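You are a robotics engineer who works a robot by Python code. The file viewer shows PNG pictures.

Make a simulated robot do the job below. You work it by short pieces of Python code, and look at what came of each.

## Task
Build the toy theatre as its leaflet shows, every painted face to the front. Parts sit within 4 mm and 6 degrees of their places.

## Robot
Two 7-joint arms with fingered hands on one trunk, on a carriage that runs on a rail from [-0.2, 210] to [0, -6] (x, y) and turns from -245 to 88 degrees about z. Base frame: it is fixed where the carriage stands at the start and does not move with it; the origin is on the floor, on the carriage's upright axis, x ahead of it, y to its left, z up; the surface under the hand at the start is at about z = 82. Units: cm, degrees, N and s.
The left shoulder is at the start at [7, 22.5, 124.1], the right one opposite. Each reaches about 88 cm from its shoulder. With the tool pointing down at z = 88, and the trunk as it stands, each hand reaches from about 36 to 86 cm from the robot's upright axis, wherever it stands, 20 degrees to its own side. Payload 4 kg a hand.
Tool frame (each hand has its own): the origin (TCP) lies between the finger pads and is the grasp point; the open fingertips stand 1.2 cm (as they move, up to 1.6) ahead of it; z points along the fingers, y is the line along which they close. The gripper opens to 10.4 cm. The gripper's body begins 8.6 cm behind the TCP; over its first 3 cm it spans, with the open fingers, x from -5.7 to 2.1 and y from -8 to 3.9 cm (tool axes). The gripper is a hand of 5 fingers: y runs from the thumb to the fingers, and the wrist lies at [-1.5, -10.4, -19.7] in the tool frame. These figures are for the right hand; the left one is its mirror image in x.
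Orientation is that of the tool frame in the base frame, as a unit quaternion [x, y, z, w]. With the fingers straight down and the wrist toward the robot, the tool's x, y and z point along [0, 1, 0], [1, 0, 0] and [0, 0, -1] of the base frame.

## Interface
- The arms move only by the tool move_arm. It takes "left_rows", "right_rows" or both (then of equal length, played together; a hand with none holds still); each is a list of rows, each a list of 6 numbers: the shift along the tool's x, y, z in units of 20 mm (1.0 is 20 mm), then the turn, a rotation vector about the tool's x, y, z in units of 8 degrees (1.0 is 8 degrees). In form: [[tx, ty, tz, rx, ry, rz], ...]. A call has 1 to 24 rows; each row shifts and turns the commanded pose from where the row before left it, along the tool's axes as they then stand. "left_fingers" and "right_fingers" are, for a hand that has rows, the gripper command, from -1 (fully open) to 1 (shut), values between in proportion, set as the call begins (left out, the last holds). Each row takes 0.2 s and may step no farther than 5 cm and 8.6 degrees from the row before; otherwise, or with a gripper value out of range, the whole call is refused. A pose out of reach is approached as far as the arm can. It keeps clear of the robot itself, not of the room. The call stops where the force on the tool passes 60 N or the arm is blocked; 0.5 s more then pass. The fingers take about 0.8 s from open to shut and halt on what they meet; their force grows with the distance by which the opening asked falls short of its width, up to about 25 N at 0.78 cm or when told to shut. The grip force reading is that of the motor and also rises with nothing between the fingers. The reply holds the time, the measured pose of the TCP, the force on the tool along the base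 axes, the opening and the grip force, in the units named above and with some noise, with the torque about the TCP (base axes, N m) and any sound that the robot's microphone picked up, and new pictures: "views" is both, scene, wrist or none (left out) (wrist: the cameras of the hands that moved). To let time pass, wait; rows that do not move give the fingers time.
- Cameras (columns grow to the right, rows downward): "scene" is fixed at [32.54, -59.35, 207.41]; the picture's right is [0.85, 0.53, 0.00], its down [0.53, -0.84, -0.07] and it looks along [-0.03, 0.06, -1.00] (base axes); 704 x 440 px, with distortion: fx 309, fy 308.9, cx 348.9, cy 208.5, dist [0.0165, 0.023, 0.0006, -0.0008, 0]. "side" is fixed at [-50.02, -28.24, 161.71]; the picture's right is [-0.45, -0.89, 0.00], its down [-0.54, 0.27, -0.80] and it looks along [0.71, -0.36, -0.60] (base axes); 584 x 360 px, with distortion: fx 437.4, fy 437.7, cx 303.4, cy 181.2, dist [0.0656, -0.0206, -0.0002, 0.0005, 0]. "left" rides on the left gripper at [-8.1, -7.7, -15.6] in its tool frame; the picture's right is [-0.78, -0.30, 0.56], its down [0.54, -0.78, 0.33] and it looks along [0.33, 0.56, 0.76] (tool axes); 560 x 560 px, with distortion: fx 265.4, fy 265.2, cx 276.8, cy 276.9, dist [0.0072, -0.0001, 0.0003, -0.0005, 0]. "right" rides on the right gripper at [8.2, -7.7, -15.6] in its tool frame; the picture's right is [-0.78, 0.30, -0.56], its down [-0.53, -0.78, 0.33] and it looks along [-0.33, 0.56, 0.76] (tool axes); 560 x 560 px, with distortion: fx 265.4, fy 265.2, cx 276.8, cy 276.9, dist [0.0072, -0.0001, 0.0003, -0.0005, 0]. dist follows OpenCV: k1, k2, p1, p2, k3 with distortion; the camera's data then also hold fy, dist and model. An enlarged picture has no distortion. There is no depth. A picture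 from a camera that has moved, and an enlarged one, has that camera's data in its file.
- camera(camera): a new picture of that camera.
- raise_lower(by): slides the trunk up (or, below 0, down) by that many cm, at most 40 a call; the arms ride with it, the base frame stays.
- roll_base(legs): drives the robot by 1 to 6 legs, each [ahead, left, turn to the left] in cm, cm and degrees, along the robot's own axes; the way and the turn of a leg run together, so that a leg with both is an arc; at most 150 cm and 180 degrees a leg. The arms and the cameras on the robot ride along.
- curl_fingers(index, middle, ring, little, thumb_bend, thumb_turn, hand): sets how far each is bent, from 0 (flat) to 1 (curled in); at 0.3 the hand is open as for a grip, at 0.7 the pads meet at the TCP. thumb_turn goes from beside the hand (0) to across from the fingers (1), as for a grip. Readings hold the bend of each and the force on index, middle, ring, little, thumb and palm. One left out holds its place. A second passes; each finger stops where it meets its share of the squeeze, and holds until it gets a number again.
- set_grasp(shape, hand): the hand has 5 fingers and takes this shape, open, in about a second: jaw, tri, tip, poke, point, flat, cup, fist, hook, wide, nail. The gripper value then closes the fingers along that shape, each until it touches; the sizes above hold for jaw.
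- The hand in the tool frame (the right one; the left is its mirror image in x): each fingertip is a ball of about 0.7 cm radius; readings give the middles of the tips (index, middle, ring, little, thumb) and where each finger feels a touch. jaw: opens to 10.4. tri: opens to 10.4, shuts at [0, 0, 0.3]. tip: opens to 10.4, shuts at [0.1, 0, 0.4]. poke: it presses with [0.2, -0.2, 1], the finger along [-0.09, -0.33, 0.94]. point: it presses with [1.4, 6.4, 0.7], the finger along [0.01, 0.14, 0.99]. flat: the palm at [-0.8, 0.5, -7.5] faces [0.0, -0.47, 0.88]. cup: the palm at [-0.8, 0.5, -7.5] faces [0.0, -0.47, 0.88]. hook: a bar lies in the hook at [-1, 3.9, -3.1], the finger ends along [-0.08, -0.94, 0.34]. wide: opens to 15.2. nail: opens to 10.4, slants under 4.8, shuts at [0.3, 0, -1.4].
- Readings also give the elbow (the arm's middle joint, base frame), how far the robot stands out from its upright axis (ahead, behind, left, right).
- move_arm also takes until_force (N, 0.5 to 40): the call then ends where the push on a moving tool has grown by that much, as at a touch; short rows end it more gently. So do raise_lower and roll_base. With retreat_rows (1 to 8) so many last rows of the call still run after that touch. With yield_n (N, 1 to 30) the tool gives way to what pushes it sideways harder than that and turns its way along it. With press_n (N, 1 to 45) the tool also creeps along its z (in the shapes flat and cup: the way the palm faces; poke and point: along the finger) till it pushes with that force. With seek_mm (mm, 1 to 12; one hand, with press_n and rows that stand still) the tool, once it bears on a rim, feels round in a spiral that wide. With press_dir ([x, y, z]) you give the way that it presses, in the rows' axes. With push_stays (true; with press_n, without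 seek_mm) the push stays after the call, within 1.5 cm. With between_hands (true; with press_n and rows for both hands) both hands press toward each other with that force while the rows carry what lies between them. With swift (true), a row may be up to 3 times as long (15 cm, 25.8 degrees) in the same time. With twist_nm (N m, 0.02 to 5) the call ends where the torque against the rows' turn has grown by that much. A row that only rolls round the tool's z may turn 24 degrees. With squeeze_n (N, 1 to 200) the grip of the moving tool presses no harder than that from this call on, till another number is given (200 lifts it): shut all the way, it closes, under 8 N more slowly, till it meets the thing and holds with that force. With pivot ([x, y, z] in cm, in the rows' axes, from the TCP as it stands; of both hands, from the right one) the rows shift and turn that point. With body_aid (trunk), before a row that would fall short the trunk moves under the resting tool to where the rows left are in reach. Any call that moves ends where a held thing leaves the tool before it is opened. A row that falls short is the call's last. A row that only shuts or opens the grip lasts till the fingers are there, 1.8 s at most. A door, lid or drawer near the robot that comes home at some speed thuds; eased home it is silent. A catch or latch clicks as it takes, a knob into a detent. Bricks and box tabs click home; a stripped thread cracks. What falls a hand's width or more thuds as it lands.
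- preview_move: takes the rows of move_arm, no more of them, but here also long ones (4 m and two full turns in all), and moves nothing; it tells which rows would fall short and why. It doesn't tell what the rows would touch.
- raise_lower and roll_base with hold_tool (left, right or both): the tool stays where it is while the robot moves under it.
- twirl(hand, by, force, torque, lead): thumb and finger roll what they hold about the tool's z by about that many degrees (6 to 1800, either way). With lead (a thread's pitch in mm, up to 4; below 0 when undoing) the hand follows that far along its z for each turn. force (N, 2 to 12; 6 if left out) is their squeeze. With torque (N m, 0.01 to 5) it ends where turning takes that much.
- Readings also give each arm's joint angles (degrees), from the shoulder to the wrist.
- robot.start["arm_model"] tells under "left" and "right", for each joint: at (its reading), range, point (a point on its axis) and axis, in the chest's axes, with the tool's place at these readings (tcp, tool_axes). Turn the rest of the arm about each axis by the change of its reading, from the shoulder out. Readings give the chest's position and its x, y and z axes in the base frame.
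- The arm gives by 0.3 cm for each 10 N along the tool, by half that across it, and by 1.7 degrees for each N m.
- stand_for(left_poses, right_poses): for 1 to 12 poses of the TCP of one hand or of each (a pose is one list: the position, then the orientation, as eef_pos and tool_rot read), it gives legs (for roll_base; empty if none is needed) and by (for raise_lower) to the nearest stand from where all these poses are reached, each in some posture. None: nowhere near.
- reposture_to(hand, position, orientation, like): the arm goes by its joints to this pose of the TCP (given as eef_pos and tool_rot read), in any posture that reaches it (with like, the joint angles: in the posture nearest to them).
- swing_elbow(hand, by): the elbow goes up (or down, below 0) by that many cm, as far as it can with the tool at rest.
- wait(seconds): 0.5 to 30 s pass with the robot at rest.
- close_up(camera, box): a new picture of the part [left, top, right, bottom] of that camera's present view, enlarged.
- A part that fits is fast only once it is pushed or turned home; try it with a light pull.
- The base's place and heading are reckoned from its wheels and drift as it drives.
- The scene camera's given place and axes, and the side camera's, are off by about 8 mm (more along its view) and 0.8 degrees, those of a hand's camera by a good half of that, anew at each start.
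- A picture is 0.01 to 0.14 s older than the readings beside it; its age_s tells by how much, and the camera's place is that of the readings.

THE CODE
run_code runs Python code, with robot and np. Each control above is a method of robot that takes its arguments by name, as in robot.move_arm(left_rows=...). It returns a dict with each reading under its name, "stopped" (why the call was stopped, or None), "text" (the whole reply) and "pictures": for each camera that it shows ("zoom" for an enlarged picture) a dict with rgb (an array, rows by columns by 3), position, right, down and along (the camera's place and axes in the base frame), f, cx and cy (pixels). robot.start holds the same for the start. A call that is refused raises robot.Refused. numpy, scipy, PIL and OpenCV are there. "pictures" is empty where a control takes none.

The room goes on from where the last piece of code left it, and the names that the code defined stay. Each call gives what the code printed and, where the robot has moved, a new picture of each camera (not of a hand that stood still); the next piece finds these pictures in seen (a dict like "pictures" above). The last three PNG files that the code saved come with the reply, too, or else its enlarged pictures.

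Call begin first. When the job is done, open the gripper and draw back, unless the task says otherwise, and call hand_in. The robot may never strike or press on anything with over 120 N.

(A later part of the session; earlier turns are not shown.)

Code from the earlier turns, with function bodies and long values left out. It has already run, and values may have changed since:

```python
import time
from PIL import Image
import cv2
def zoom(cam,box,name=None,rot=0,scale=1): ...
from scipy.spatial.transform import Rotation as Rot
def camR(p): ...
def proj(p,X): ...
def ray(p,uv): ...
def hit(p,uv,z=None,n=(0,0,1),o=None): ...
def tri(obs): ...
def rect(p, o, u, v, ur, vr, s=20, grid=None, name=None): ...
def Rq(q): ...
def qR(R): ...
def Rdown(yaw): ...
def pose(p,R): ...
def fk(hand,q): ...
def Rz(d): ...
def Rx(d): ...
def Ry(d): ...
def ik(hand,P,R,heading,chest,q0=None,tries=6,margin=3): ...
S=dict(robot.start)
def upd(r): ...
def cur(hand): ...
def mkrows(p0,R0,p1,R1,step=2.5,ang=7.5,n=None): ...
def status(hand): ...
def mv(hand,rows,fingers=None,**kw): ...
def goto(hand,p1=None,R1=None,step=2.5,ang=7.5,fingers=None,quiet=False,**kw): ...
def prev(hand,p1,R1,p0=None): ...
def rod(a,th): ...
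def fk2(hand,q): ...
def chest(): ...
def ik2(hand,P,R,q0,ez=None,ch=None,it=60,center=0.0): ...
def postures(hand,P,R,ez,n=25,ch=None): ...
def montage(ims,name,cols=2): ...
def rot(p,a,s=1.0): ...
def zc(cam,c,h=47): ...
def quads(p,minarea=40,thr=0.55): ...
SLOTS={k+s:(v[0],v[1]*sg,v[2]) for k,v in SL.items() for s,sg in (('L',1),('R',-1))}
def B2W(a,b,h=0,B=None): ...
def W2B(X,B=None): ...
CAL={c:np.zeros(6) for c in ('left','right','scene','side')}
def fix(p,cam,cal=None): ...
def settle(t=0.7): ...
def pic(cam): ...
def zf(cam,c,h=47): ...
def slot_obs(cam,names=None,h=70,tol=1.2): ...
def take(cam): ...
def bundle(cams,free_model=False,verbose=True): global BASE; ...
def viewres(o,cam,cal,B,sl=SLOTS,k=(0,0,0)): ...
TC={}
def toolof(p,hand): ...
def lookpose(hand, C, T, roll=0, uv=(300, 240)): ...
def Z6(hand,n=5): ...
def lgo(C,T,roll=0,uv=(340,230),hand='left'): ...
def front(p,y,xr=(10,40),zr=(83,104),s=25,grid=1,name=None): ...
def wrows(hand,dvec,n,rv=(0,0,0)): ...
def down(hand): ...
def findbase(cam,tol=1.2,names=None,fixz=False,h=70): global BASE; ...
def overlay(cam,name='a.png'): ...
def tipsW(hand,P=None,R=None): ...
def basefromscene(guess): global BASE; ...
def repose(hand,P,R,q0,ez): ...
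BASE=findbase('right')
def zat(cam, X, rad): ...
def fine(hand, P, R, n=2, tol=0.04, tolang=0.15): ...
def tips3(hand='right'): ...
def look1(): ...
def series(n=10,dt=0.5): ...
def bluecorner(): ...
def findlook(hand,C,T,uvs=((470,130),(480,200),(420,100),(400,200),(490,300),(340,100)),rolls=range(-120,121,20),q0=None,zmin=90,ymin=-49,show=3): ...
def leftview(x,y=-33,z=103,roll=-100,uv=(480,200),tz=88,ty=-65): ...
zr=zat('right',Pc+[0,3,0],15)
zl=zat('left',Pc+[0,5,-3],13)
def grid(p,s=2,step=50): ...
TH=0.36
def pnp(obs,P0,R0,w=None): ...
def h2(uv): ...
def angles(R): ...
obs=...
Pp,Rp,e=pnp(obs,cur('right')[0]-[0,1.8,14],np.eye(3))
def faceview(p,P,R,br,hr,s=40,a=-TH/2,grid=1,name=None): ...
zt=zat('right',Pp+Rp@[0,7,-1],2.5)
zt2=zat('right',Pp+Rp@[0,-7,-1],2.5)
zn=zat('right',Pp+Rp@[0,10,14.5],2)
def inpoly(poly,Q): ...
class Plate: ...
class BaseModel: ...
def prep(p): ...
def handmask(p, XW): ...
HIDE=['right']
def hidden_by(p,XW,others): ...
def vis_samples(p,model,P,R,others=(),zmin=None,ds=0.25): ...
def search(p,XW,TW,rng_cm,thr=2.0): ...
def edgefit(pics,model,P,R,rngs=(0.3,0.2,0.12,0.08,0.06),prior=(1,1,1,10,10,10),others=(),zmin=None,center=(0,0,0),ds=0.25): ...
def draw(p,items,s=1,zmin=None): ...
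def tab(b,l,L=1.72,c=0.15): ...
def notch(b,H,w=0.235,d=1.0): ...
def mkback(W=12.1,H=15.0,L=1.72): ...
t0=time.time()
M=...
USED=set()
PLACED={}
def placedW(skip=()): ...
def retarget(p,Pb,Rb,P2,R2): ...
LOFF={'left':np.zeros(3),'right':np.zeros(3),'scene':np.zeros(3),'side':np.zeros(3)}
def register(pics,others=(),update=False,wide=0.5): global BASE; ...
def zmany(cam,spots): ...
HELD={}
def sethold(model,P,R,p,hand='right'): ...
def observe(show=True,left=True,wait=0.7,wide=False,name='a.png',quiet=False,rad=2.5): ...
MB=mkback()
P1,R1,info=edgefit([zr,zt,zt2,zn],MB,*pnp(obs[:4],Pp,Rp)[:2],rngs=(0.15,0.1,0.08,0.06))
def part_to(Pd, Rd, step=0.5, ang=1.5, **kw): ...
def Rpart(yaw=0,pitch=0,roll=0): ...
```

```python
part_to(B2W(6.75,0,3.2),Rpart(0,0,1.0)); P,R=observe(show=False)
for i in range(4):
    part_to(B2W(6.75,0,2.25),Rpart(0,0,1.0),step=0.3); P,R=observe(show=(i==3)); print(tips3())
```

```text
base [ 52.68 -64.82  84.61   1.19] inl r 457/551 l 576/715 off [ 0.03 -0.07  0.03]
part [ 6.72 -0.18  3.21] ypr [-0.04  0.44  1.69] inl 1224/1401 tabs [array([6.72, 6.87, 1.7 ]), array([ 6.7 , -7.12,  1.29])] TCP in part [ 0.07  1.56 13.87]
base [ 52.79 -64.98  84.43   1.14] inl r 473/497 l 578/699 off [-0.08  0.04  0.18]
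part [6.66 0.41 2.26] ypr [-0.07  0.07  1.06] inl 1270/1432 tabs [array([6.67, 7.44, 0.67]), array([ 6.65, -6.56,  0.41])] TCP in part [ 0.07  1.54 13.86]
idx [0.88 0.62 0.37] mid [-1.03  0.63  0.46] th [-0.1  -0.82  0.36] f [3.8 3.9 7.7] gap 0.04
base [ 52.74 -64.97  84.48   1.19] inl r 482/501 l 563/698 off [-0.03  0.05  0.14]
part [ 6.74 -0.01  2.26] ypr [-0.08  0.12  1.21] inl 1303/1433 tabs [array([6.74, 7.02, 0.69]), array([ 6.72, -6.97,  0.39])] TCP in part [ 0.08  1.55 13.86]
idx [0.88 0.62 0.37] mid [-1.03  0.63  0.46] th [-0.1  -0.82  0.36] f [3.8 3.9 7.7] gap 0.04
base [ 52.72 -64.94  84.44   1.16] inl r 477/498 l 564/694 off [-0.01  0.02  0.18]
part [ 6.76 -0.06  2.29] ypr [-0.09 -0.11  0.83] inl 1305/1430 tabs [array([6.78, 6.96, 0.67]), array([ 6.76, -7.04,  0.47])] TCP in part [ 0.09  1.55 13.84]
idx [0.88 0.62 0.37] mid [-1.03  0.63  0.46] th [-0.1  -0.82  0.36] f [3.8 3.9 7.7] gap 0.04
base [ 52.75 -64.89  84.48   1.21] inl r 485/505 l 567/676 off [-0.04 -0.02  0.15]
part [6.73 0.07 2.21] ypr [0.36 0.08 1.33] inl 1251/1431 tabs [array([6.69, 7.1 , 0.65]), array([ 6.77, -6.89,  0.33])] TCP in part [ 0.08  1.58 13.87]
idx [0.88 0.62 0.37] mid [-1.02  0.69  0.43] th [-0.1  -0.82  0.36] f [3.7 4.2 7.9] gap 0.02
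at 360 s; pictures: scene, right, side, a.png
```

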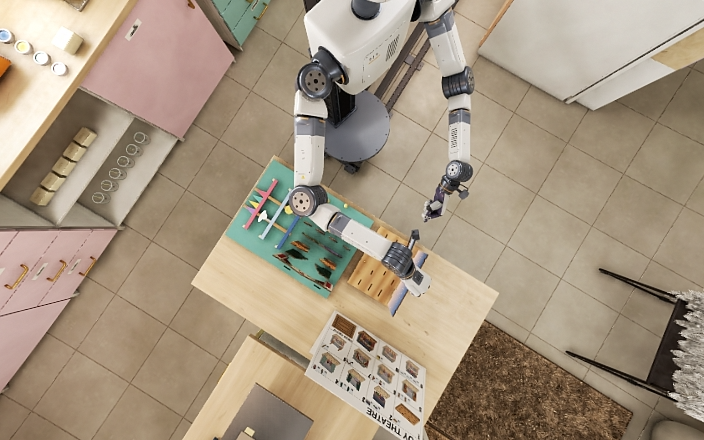

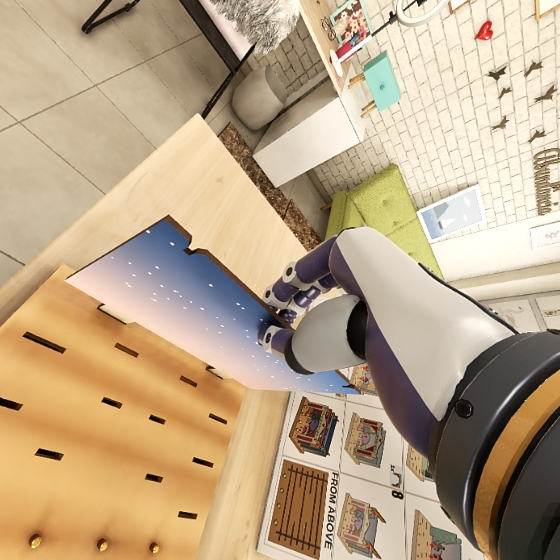

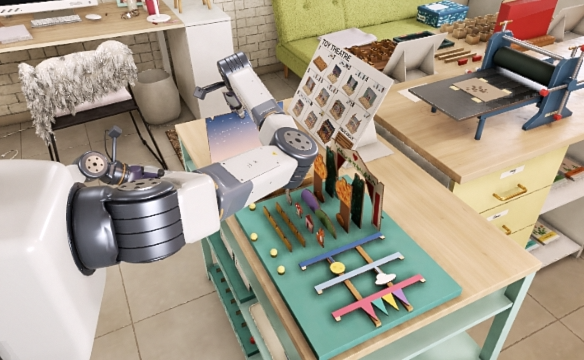

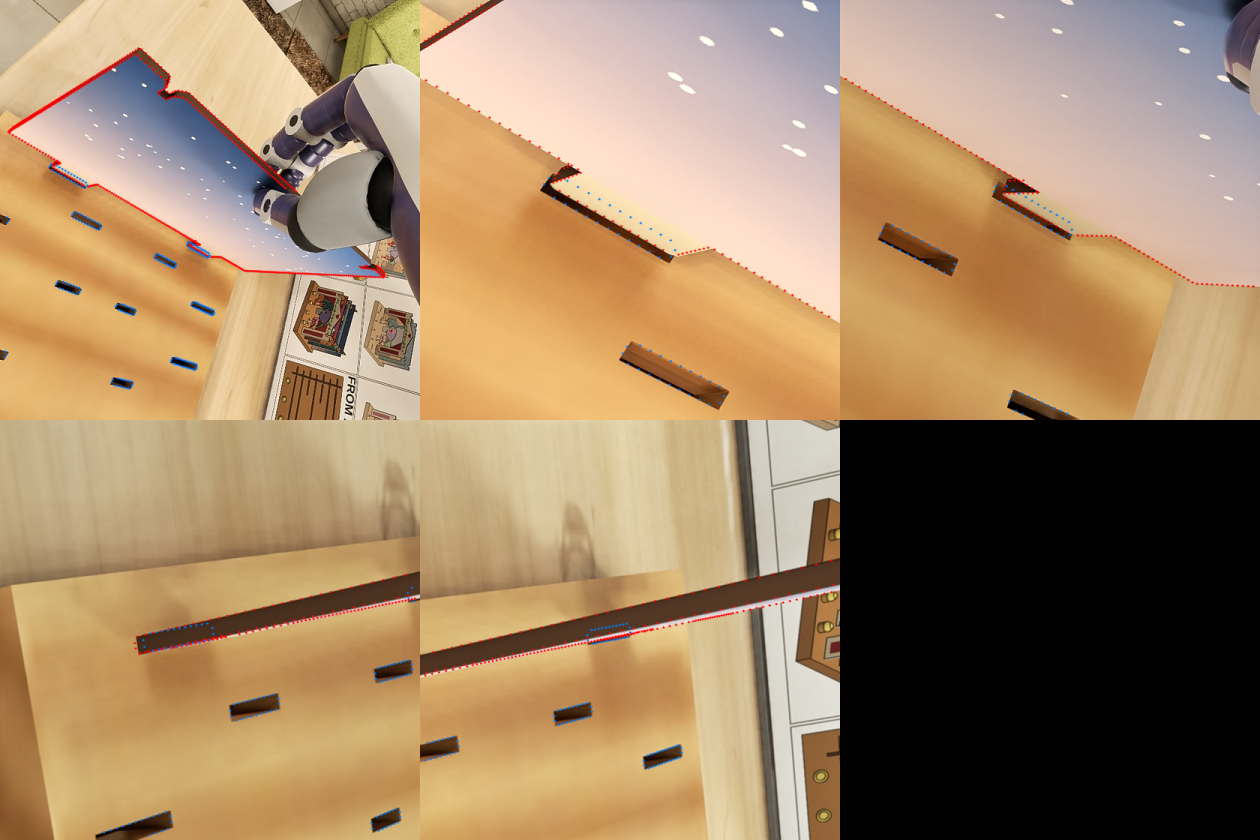

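```python
def tabpos():
    m=HELD['model']; return np.array([W2B(HELD['P']+HELD['Rw']@[0,b,-1.72]) for b in m.tabs])
def nudge(d,rv=(0,0,0),about=None,step=0.15,**kw):
    # shift the hand by d (base axes), turn by rv (deg, base axes) about a point
    hand=HELD.get('hand','right'); p,r=cur(hand); Rb=Rz(BASE[3]); dR=Rot.from_rotvec(Rb@np.radians(rv)).as_matrix()
    about=p if about is None else about
    p1=about+dR@(p-about)+Rb@np.array(d,float)
    return mv(hand,mkrows(p,r,p1,dR@r,step,0.8),**kw)
def insert(slots,roll=0.0,maxit=14,left=True,deep=-0.55,tola=0.035,tolb=0.1):
    tg=np.array([SLOTS[s][:2] for s in slots]); tried=0
    for it in range(maxit):
        T=tabpos(); e=tg-T[:,:2]; h=T[:,2]; ypr=angles(HELD['Rw']); out=h>-0.06; q=HELD['info']['inl']/max(1,HELD['info']['ntot'])
        print(it,'ea',e[:,0],'eb',e[:,1],'h',h,'ypr',ypr,'q %.2f'%q,'grip',HELD['Rw'].T@(HELD['Pt']-HELD['P']),'F',np.array(S['right_contact_force']))
        if q<0.45: print('poor fit'); return False
        if h.max()<deep: return True
        ctr=HELD['P']+HELD['Rw']@[0,np.mean(HELD['model'].tabs),-1.72]
        rv=np.zeros(3)
        if abs(ypr[0])>(0.15 if len(slots)>1 else 0.6): rv[2]=-0.8*ypr[0]
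        if out.all():
            if abs(ypr[1])>0.8: rv[1]=-0.8*ypr[1]
            if abs(ypr[2]-roll)>0.7: rv[0]=-0.8*(ypr[2]-roll)
        if not out.any(): d=[0.5*e[:,0].mean(),0.5*e[:,1].mean(),-0.45]; rv*=0
        else:
            k=np.where(out)[0]; k=k[np.argmin(h[k])]; ok=abs(e[k,0])<tola and abs(e[k,1])<tolb
            ea=e[:,0].mean() if rv[2] else e[k,0]
            if ok and h[k]<0.3 and not(h[k]<0.04 and tried): d=[0.5*ea,0.5*e[k,1],-(h[k]+0.22)]; tried=1; rv[:2]=0; rv[2]*=0.5
            elif h[k]<0.05: d=[0.8*ea,0.8*e[k,1],0.2]; tried=0
            else: d=[0.8*ea,0.8*e[k,1],-(h[k]-0.17) if abs(h[k]-0.17)>0.07 else 0]; tried=0
        nudge(d,rv,ctr,until_force=2.0)
        observe(show=False,quiet=True,left=left,wait=0.6)
    return False
ok=insert(['backL','backR'],roll=0.8,maxit=8); print(ok); observe(wait=0);
```

```text
0 ea [ 0.06 -0.02] eb [-0.1  -0.11] h [0.65 0.33] ypr [0.36 0.08 1.33] q 0.87 grip [ 0.08  1.58 13.87] F [ 0.8 -0.6 -0.8]
1 ea [0.08 0.  ] eb [-0.06 -0.07] h [0.46 0.14] ypr [0.35 0.22 1.3 ] q 0.89 grip [ 0.08  1.57 13.86] F [ 0.2  0.1 -1.1]
2 ea [ 0.05 -0.01] eb [0.11 0.11] h [ 0.11 -0.09] ypr [0.26 0.32 0.82] q 0.89 grip [ 0.07  1.54 13.84] F [-0.5  0.8 -0.9]
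3 ea [-0.19 -0.04] eb [0.09 0.09] h [ 0.1 -0.1] ypr [-0.63 -0.31  0.81] q 0.89 grip [ 0.07  1.53 13.86] F [ 0.3 -0.7 -0.5]
4 ea [-0.16 -0.02] eb [-0.01 -0.01] h [ 0.14 -0.05] ypr [-0.55 -0.39  0.76] q 0.91 grip [ 0.1   1.54 13.84] F [-0.3 -0.3 -0.9]
5 ea [-0.13 -0.  ] eb [0. 0.] h [ 0.02 -0.16] ypr [-0.53 -0.72  0.73] q 0.91 grip [ 0.06  1.52 13.84] F [-0.4 -0.1 -0.4]
6 ea [0.15 0.1 ] eb [-0.13 -0.13] h [ 0.21 -0.05] ypr [0.19 0.19 1.07] q 0.89 grip [ 0.04  1.5  13.85] F [ 0.2  0.8 -0.2]
7 ea [0.1  0.05] eb [-0.05 -0.06] h [0.38 0.1 ] ypr [0.21 0.26 1.14] q 0.91 grip [ 0.06  1.51 13.85] F [ 0.1  0.4 -1.7]
False
base [ 52.74 -64.96  84.52   1.31] inl r 479/497 l 557/672 off [-0.03  0.03  0.1 ]
part [ 6.76 -0.08  2.02] ypr [0.22 0.22 1.17] inl 1288/1454 tabs [array([6.73, 6.96, 0.45]), array([ 6.78, -7.04,  0.16])] TCP in part [ 0.03  1.52 13.87]
at 370 s; pictures: scene, side, a.png
```

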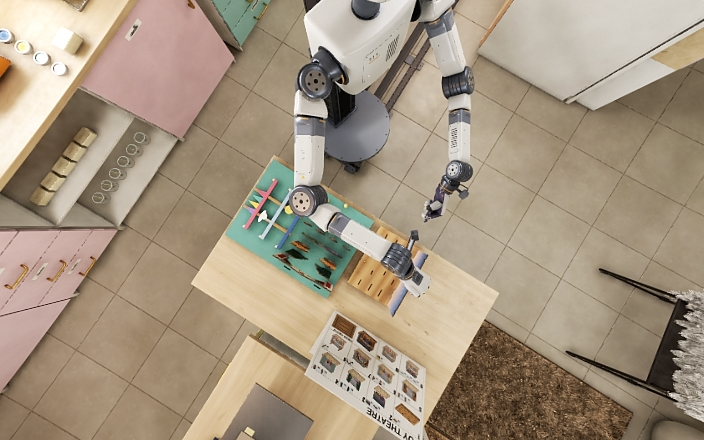

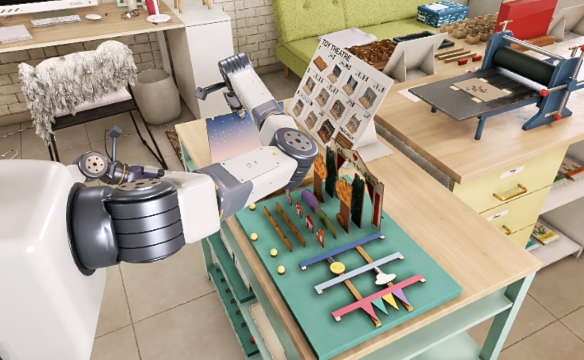

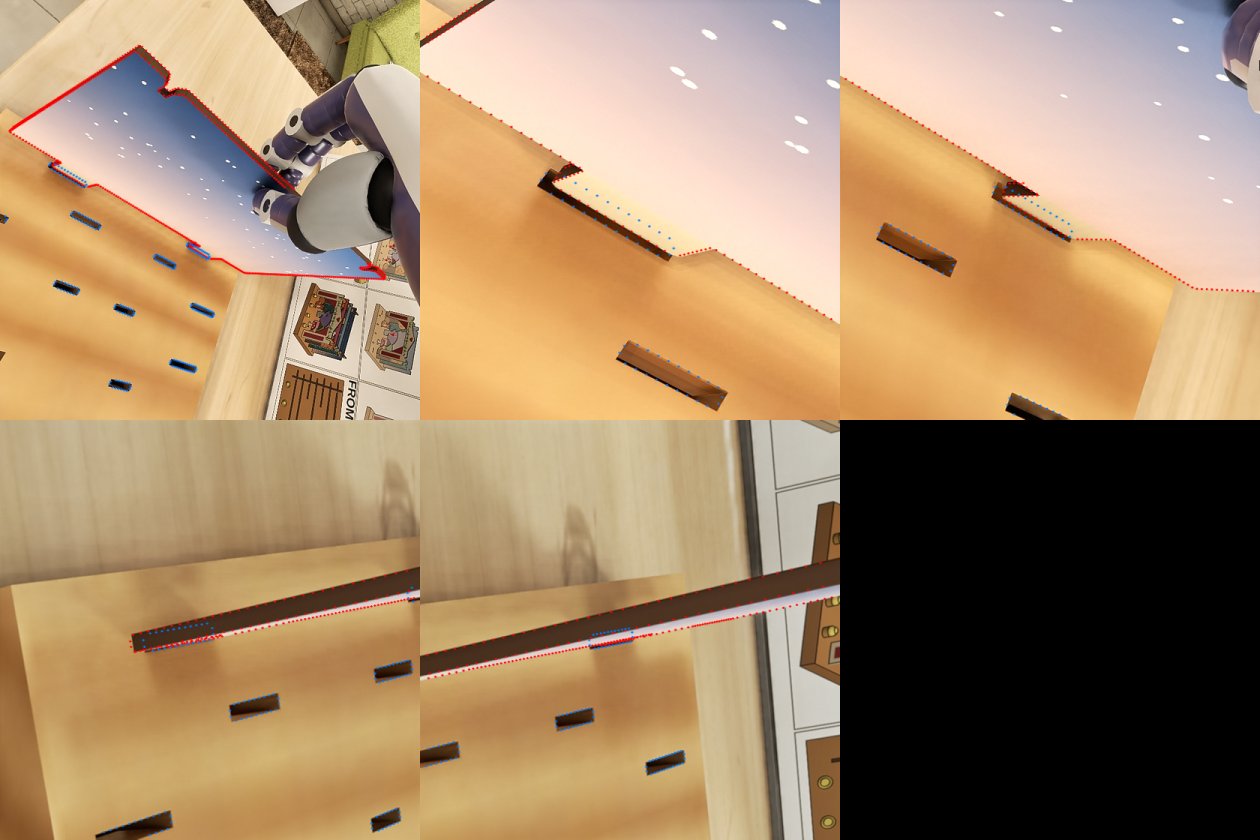

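```python
nudge([0,0,0.5])
def truetool():
    # tool pose in base coordinates as seen by the right camera, and as reported
    pr=zmany('right',[(B2W(0,0),9)]); m=HELD['model']; bm=BaseModel(USED); Rb=Rz(BASE[3])
    P,R,info=edgefit(pr,bm,BASE[:3],Rb,rngs=(0.2,0.15,0.1,0.07,0.06),prior=(0.6,0.6,0.3,0.5,0.5,1.0),others=[(m,HELD['P'],HELD['Rw'])])
    Pt,Rt=toolof(pr[0],'right'); tip=Pt+Rt@(HELD['t']+HELD['R']@[0,0,-1.72])
    return R.T@(tip-P), Rb.T@(tip-BASE[:3]), Rot.from_matrix(R.T@Rt@HELD['R']).as_euler('ZYX',degrees=True)
np.set_printoptions(precision=3)
for i in range(4):
    settle(0.5); print('rest',*truetool())
for d in ([.1,0,0],[.1,0,0],[-.1,0,0],[-.1,0,0],[0,.1,0],[0,.1,0],[0,-.1,0],[0,-.1,0],[0,0,.1],[0,0,.1],[0,0,-.1],[0,0,-.1],[0,0,0],[0,0,0]):
    nudge(d); settle(0.6); print(d,*truetool(),S['right_joint angles'])
np.set_printoptions(precision=2)
Image.fromarray(np.zeros((8,8,3),np.uint8)).save('a.png')
```

```text
rest [ 6.752 -0.034  0.814] [ 6.758 -0.046  0.757] [0.222 0.102 1.331]
rest [ 6.749 -0.03   0.804] [ 6.755 -0.035  0.745] [0.229 0.096 1.333]
rest [ 6.747 -0.032  0.802] [ 6.755 -0.035  0.745] [0.226 0.123 1.334]
rest [ 6.746 -0.035  0.807] [ 6.753 -0.047  0.746] [0.222 0.099 1.321]
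[0.1, 0, 0] [6.846 0.01  0.871] [6.767 0.007 0.763] [0.223 0.066 1.311] [68.2, 47.5, -53.1, 71.4, 54.8, -62.7, -3.1]
[0.1, 0, 0] [6.944 0.053 0.832] [6.855 0.087 0.788] [0.222 0.05  1.333] [68.2, 47.3, -53.2, 71.2, 54.7, -62.6, -3.1]
[-0.1, 0, 0] [ 6.865 -0.012  0.783] [ 6.869 -0.016  0.796] [0.228 0.077 1.343] [68.1, 47.5, -53.1, 71.3, 54.8, -62.6, -3.1]
[-0.1, 0, 0] [6.816 0.056 0.84 ] [ 6.911 -0.069  0.778] [0.222 0.063 1.306] [68.1, 47.5, -53.1, 71.6, 54.8, -62.7, -2.9]
[0, 0.1, 0] [6.766 0.125 0.78 ] [6.701 0.131 0.768] [0.216 0.071 1.318] [68.0, 47.6, -53.1, 71.8, 54.7, -62.7, -2.8]
[0, 0.1, 0] [6.725 0.194 0.83 ] [6.686 0.251 0.799] [0.223 0.127 1.352] [68.0, 47.7, -53.1, 72.1, 54.7, -62.8, -2.6]
[0, -0.1, 0] [6.733 0.198 0.831] [6.688 0.253 0.799] [0.225 0.141 1.35 ] [68.0, 47.7, -53.1, 72.1, 54.7, -62.8, -2.6]
[0, -0.1, 0] [6.803 0.104 0.795] [6.788 0.204 0.694] [0.228 0.084 1.325] [68.0, 47.6, -53.1, 71.7, 54.7, -62.7, -2.8]
[0, 0, 0.1] [6.719 0.034 0.955] [6.728 0.026 0.849] [0.216 0.045 1.3  ] [68.1, 47.7, -53.0, 71.8, 54.8, -62.9, -2.9]
[0, 0, 0.1] [6.733 0.033 1.023] [6.759 0.094 0.937] [ 0.224 -0.02   1.292] [68.2, 47.7, -53.0, 71.8, 54.8, -62.9, -3.0]
[0, 0, -0.1] [6.743 0.018 0.965] [ 6.691 -0.074  0.975] [0.222 0.049 1.286] [68.1, 47.6, -53.0, 71.7, 54.8, -62.8, -3.0]
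[0, 0, -0.1] [6.762 0.011 0.804] [ 6.772 -0.045  0.768] [0.226 0.048 1.307] [68.0, 47.6, -53.0, 71.7, 54.8, -62.7, -3.0]
[0, 0, 0] [6.762 0.007 0.816] [ 6.774 -0.047  0.78 ] [0.223 0.047 1.304] [68.0, 47.6, -53.0, 71.7, 54.8, -62.7, -3.0]
[0, 0, 0] [6.76  0.005 0.814] [ 6.772 -0.057  0.779] [0.221 0.033 1.314] [68.0, 47.6, -53.0, 71.7, 54.8, -62.7, -3.0]
at 388 s; pictures: scene, right, side, a.png
```

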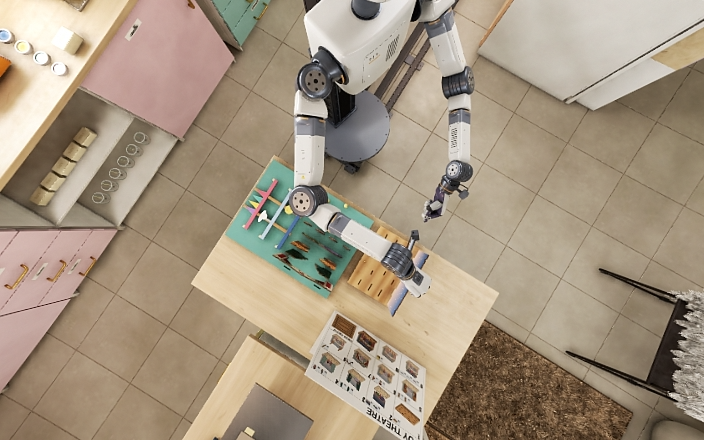

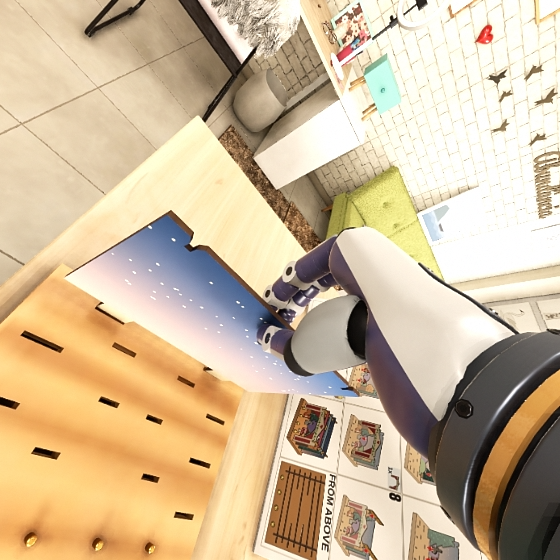

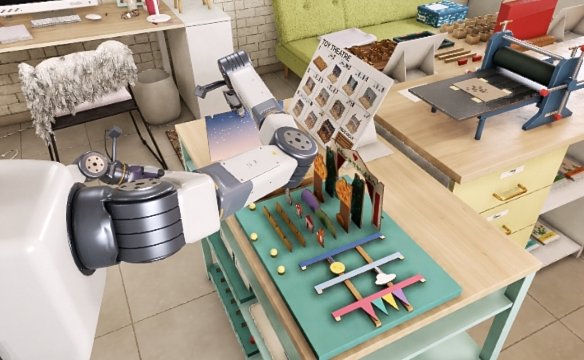

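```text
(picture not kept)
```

```python
def toolc(p,hand):
    # tool pose from the (corrected, registered) camera pose
    cal=CAL[hand]; R2=camR(p); Rn=Rot.from_rotvec(np.radians(cal[3:])).as_matrix()@R2; pos=p['position']-cal[:3]@Rn
    R=Rn.T@TC[hand][1].T; return pos-R@TC[hand][0],R
def sethold(model,P,R,p,hand='right'):
    Pt,Rt=toolc(p,hand); HELD.update(model=model,t=Rt.T@(P-Pt),R=Rt.T@R,P=P,Rw=R,Pt=Pt,Rt=Rt,hand=hand)
def register(pics,others=(),update=False,wide=0.5):
    global BASE
    cam=pics[0]['cam']; bm=BaseModel(USED); Rb=Rz(BASE[3]); best=None; oth=list(others)+placedW()
    for d in ([0,0,0],[.25,0,0],[-.25,0,0],[0,.3,0],[0,-.3,0],[.5,0,0],[-.5,0,0]):
        P,R,info=edgefit(pics,bm,BASE[:3]+LOFF[cam]+d,Rb,rngs=(0.2,0.15,0.1,0.07,0.06),prior=(0.6,0.6,0.25,0.35,0.35,1.0),others=oth)
        if best is None or info['inl']>best[2]['inl']: best=(P,R,info)
        if info['inl']>0.78*info['ntot']: break
    P,R,info=best; info['tilt']=Rot.from_matrix(Rb.T@R).as_rotvec()*57.3
    if update: BASE=np.r_[P,Rot.from_matrix(R).as_euler('ZYX',degrees=True)[0]]
    else: LOFF[cam]=P-BASE[:3]
    return [retarget(p,P,R,BASE[:3],Rz(BASE[3])) for p in pics],info
for i in range(2):
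    P,R=observe(show=False)
    for cam in ('right','left'):
        pp=[p for p in HELD['pics'] if p['cam']==cam]
        P1,R1,info=edgefit(pp,MB,P,R,rngs=(0.15,0.1,0.07,0.06),prior=(0.3,0.3,0.3,3,3,3) if cam=='right' else (0.3,0.05,0.3,0.2,3,3),zmin=BASE[2]+0.03)
        print(cam,[np.round(W2B(P1+R1@[0,b,-1.72]),3) for b in (7,-7)],angles(R1),info['inl'],info['ntot'],info['rms'])
pl=[p for p in HELD['pics'] if p['cam']=='left']
Image.fromarray(draw(pl[0],[(MB,P,R,(255,0,0)),(BaseModel(),BASE[:3],Rz(BASE[3]),(0,120,255))],s=2)[300:900]).save('a.png')
```

```text
base [ 52.75 -65.01  84.51   1.21] inl r 459/500 l 542/704 off [-0.04  0.1   0.12]
part [6.62 0.15 2.49] ypr [-0.3   0.7   1.84] inl 1246/1434 tabs [array([6.64, 7.2 , 1.  ]), array([ 6.56, -6.79,  0.55])] TCP in part [ 0.05  1.51 13.88]
right [array([6.61, 7.22, 1.12]), array([ 6.54, -6.77,  0.66])] [-0.24  0.43  1.88] 646 680 0.011
left [array([6.63, 7.22, 0.91]), array([ 6.55, -6.78,  0.48])] [-0.29  0.79  1.77] 673 754 0.013
base [ 52.75 -65.01  84.5    1.21] inl r 445/465 l 543/655 off [-0.04  0.1   0.13]
part [6.62 0.15 2.51] ypr [-0.29  0.72  1.84] inl 1244/1429 tabs [array([6.64, 7.2 , 1.02]), array([ 6.56, -6.79,  0.57])] TCP in part [ 0.05  1.51 13.87]
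right [array([6.61, 7.22, 1.11]), array([ 6.55, -6.77,  0.66])] [-0.24  0.49  1.87] 647 680 0.011
left [array([6.63, 7.21, 1.09]), array([ 6.55, -6.78,  0.65])] [-0.29  0.81  1.81] 651 741 0.014
at 389 s; pictures: scene, side, a.png
```

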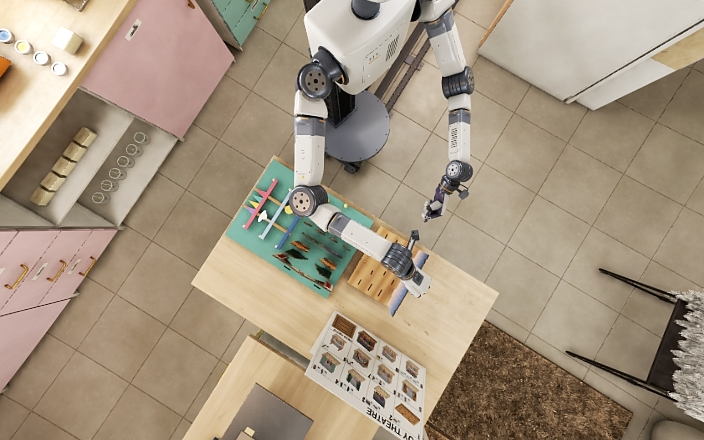

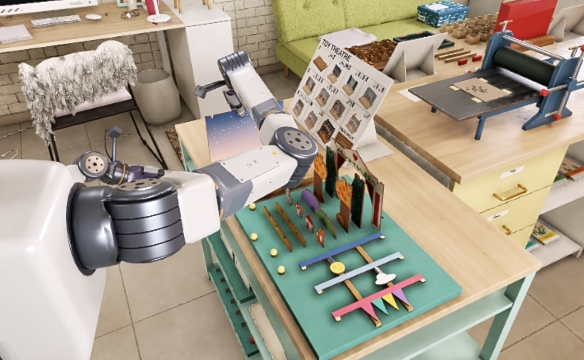

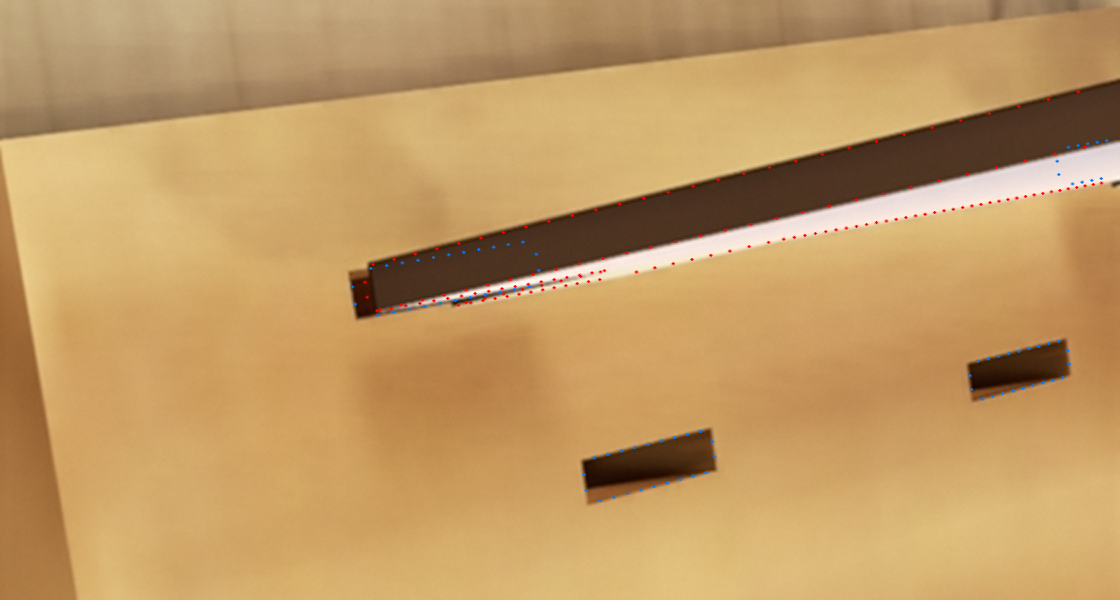

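```python
def insert(slots,roll=0.0,maxit=14,left=True,deep=-0.5,tola=0.04,tolb=0.11,obs=None):
    tg=np.array([SLOTS[s][:2] for s in slots]); obs=obs or (lambda: observe(show=False,quiet=True,left=left,wait=0.6)); m=HELD['model']
    for it in range(maxit):
        T=tabpos(); e=tg-T[:,:2]; h=T[:,2]; ypr=angles(HELD['Rw']); ins=h<-0.13; q=HELD['info']['inl']/max(1,HELD['info']['ntot'])
        print(it,'ea',e[:,0],'eb',e[:,1],'h',h,'ypr',ypr,'q %.2f'%q,'grip',HELD['Rw'].T@(HELD['Pt']-HELD['P']),'F',np.array(S['right_contact_force']))
        if q<0.45: print('poor fit'); return False
        if h.max()<deep: return True
        k=int(np.argmin(h)); about=B2W(*T[k]); rv=np.zeros(3)
        if ins.all():
            rv[0]=np.clip(-0.5*ypr[2],-1,1); rv[1]=np.clip(-0.5*ypr[1],-1,1); d=[0,0.5*e[:,1].mean(),-0.4]; about=B2W(*T.mean(0))
        elif not ins.any():
            ok=abs(e[k,0])<tola and abs(e[k,1])<tolb and abs(ypr[0])<(0.6 if len(slots)>1 else 1.0)
            if ok and 0.03<h[k]<0.35: d=[0.5*e[k,0],0.5*e[k,1],-(h[k]+0.3)]
            elif ok and h[k]<=0.03 and h[k]<-0.05: d=[0,0,-0.2]
            else:
                if abs(ypr[0])>(0.3 if len(slots)>1 else 0.6): rv[2]=-0.9*ypr[0]
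                if abs(ypr[1])>1.0: rv[1]=-0.8*ypr[1]
                if abs(ypr[2]-roll)>0.8: rv[0]=-0.8*(ypr[2]-roll)
                d=[0.9*e[k,0],0.9*e[k,1],-(h[k]-0.18) if abs(h[k]-0.18)>0.08 else 0]
        else:
            o=1-k
            if abs(e[o,0])<tola+0.005 and -0.13<h[o]<0.4 and not(-0.04<h[o]<0.03): d=[0,0.5*e[:,1].mean(),-(h[o]+0.3)]
            else:
                rv[2]=-0.9*np.degrees(e[o,0]/(tg[o,1]-tg[k,1])) if abs(e[o,0])>0.025 else 0
                d=[0,0,-(h[o]-0.15) if abs(h[o]-0.15)>0.07 else 0]
                if h[k]+d[2]>-0.22: rv[0]=0.5*np.sign(tg[o,1]); d[2]=0
        nudge(d,rv,about,until_force=2.5)
        obs()
    return False
ok=insert(['backL','backR'],roll=2.0,maxit=12); print(ok); observe(wait=0);
```

```text
0 ea [0.11 0.19] eb [-0.2  -0.21] h [1.02 0.57] ypr [-0.29  0.72  1.84] q 0.87 grip [ 0.01  1.47 13.89] F [-0.3  0.1 -1.3]
1 ea [0.  0.1] eb [-0.07 -0.08] h [0.63 0.17] ypr [-0.35  0.86  1.87] q 0.87 grip [-0.01  1.48 13.91] F [-0.2 -0.5 -0.6]
2 ea [-0.1  -0.02] eb [0.04 0.04] h [0.71 0.26] ypr [-0.3   0.66  1.84] q 0.88 grip [ 0.01  1.47 13.88] F [-0.1 -0.3 -0.1]
3 ea [-0.1   0.03] eb [0.05 0.05] h [ 0.08 -0.38] ypr [-0.51  0.55  1.87] q 0.89 grip [ 0.01  1.47 13.89] F [-0.2 -0.6 -0.6]
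4 ea [-0.05 -0.01] eb [0.07 0.06] h [ 0.09 -0.36] ypr [-0.16  0.8   1.84] q 0.88 grip [-0.    1.47 13.89] F [-0.4  0.  -1.4]
5 ea [-0.05 -0.  ] eb [0.06 0.06] h [ 0.11 -0.33] ypr [-0.16  0.77  1.81] q 0.90 grip [ 0.02  1.47 13.87] F [ 0.1  0.  -1. ]
6 ea [ 0. -0.] eb [0.07 0.06] h [ 0.13 -0.28] ypr [0.04 0.48 1.71] q 0.91 grip [ 0.05  1.49 13.84] F [ 0.3 -0.6 -0.9]
7 ea [0.03 0.01] eb [0.05 0.04] h [-0.28 -0.76] ypr [0.11 0.7  1.95] q 0.87 grip [ 0.05  1.48 13.84] F [ 0.2 -0.2 -0.3]
8 ea [0.03 0.01] eb [0.05 0.05] h [-0.84 -1.07] ypr [0.09 0.47 0.93] q 0.87 grip [ 0.04  1.48 13.84] F [ 0.1  0.  -1.1]
True
base [ 52.79 -64.94  84.5    1.25] inl r 433/455 l 538/671 off [-0.08  0.02  0.12]
part [ 6.74 -0.08  0.76] ypr [0.1  0.49 0.89] inl 1209/1379 tabs [array([ 6.72,  6.94, -0.85]), array([ 6.74, -7.05, -1.07])] TCP in part [ 0.08  1.5  13.82]
at 401 s; pictures: scene, right, side, a.png
```

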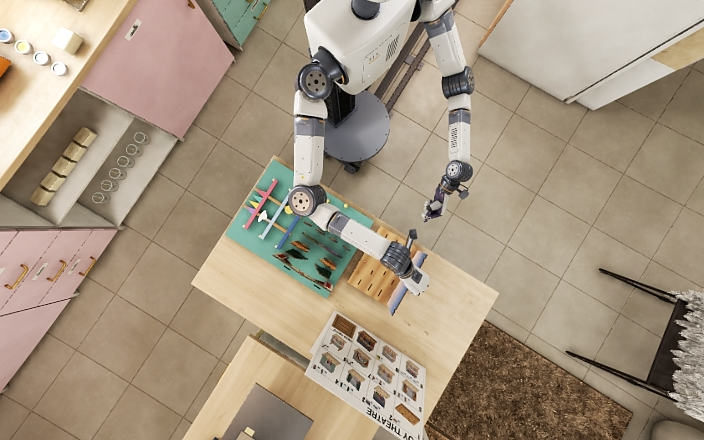

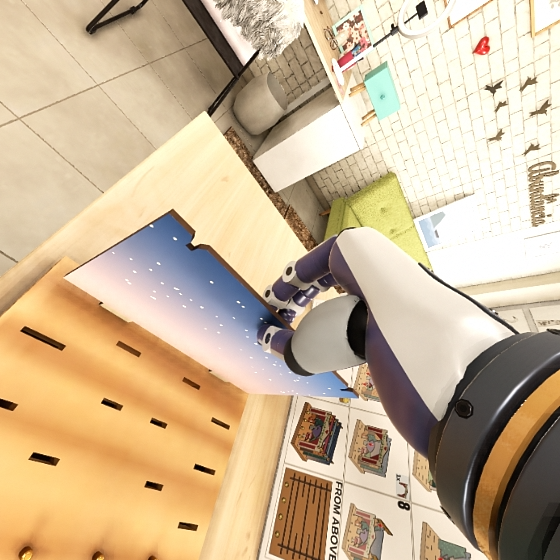

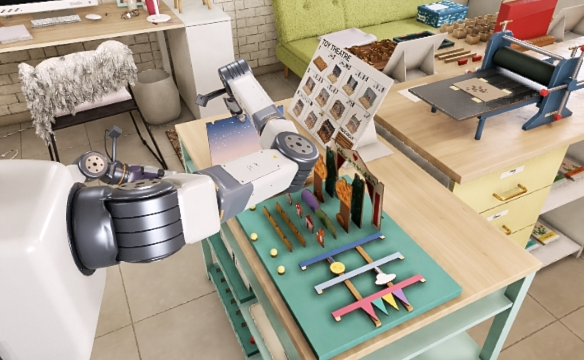

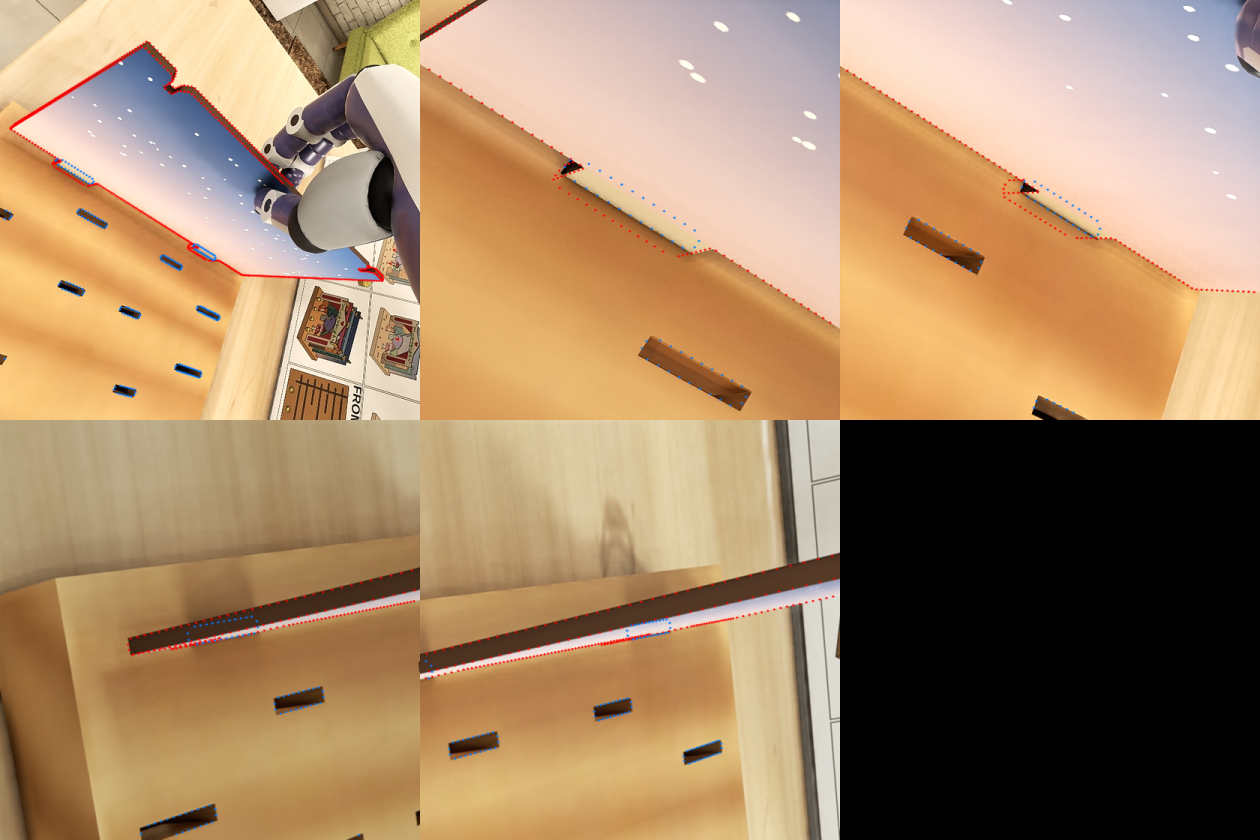

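```python
def seat(maxit=6,left=True,obs=None):
    obs=obs or (lambda: observe(show=False,quiet=True,left=left,wait=0.6))
    for it in range(maxit):
        T=tabpos(); ypr=angles(HELD['Rw']); hs=T[:,2].mean()+1.72
        print(it,'h',T[:,2]+1.72,'ypr',ypr,'grip',HELD['Rw'].T@(HELD['Pt']-HELD['P']),'F',np.array(S['right_contact_force']))
        if hs<0.07 and abs(ypr[1])<0.7: return True
        rv=np.array([np.clip(-0.7*ypr[2],-1,1),np.clip(-0.7*ypr[1],-1,1),0]); rv[np.abs(rv)<0.2]=0
        r=nudge([0,0,-min(0.6,max(hs,0)+0.03)],rv,B2W(*(T.mean(0)+[0,0,1.0])),until_force=3); obs()
    return False
print(seat())
Image.fromarray(np.zeros((8,8,3),np.uint8)).save('a.png')
```

```text
0 h [0.87 0.65] ypr [0.1  0.49 0.89] grip [ 0.06  1.48 13.83] F [ 0.1  0.  -1.1]
1 h [0.21 0.09] ypr [ 0.08 -0.09  0.48] grip [ 0.05  1.48 13.83] F [-0.5  0.3 -0.9]
2 h [0.   0.05] ypr [-0.11 -0.06 -0.17] grip [ 0.06  1.46 13.84] F [ 0.5 -0.4 -1.7]
True
at 404 s; pictures: scene, right, side, a.png
```

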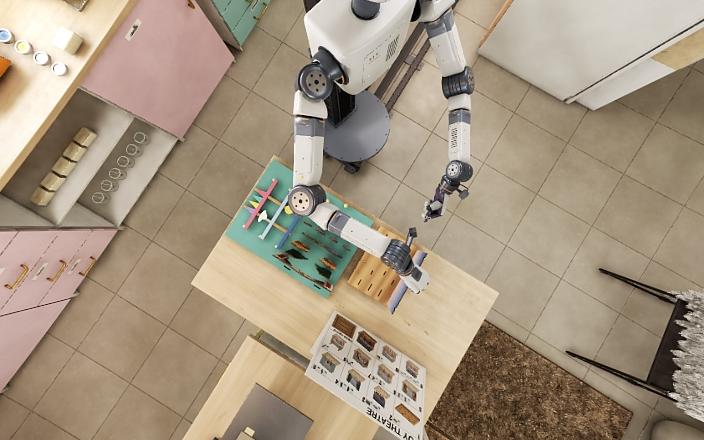

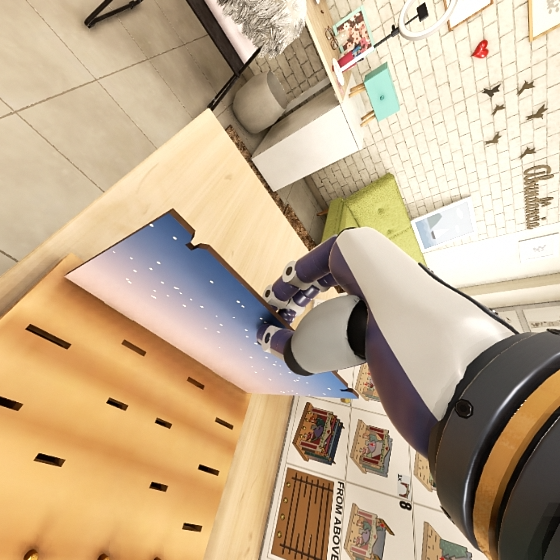

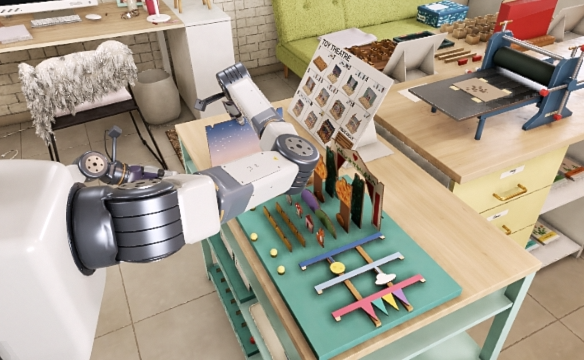

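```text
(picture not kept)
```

```python
def blank(): Image.fromarray(np.zeros((8,8,3),np.uint8)).save('a.png')
def checkpart(m,Pb,Rb=np.eye(3),left=True,show=True,skip=()):
    P=B2W(*Pb); R=Rz(BASE[3])@Rb; mid=P+R@np.r_[0,m.poly.mean(0)]; size=np.abs(m.poly-m.poly.mean(0)).max()
    pr=zmany('right',[(mid,size+2.5),(B2W(-3,5),7),(B2W(-3,-5),7)]); pr,ib=register(pr,[(m,P,R)],update=True); pics=pr
    if left:
        pl=zmany('left',[(B2W(-2,0),10),(mid+[0,0,1],size*0.8+2)]); pl,il=register(pl,[(m,P,R)]); pics=pr+pl
    P=B2W(*Pb); R=Rz(BASE[3])@Rb; best=None
    for pt in (0,1,-1,2,-2,3,-3):
        o=edgefit(pics,m,P,R@Ry(pt),rngs=(0.2,0.15,0.1,0.07),prior=(0.1,0.1,0.3,1,3,1),others=placedW(skip),zmin=BASE[2]+0.03)
        if best is None or o[2]['inl']>best[2]['inl']: best=o
    P,R,info=best; print('base',BASE,'part',W2B(P),'ypr',angles(R),'inl %d/%d'%(info['inl'],info['ntot']))
    if show: montage([draw(p,[(m,P,R,(255,0,0))]) for p in ([pr[0]]+([pl[-1]] if left else []))],'a.png')
    return m,W2B(P),Rz(-BASE[3])@R
nudge([0,0,-0.1],until_force=3); settle(0.5); print(status('right'))
mv('right',[[0]*6]*5,fingers=0.7); print(tips3())
P,R=cur('right'); goto('right',P+[0,0,4],R,step=0.6); settle()
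USED|={'backL','backR'}
PLACED['back']=checkpart(MB,[6.75,0,0])
```

```text
right p=[ 59.48 -63.27  98.32] F=[ 0.5 -0.6  1.3] M=[ 0.01 -0.01  0.  ] gap=0.11 ff=9.8 q=[ 65.  48. -54.  74.  52. -59.  -2.]
idx [0.92 1.5  0.41] mid [-0.88  1.5   0.44] th [ 0.01 -1.57  0.25] f [0. 0. 0.] gap 1.67
right p=[ 59.4  -63.29 102.16] F=[-0.2 -0.6  0.6] M=[ 0.    0.01 -0.02] gap=1.67 ff=0.1 q=[ 69.  49. -55.  74.  54. -63.  -2.] err 0.24 cm 0.0 deg
base [ 52.72 -64.87  84.52   1.2 ] part [ 6.76  0.01 -0.03] ypr [-0.08  0.03  0.01] inl 733/825
at 410 s; pictures: scene, right, side, a.png
```

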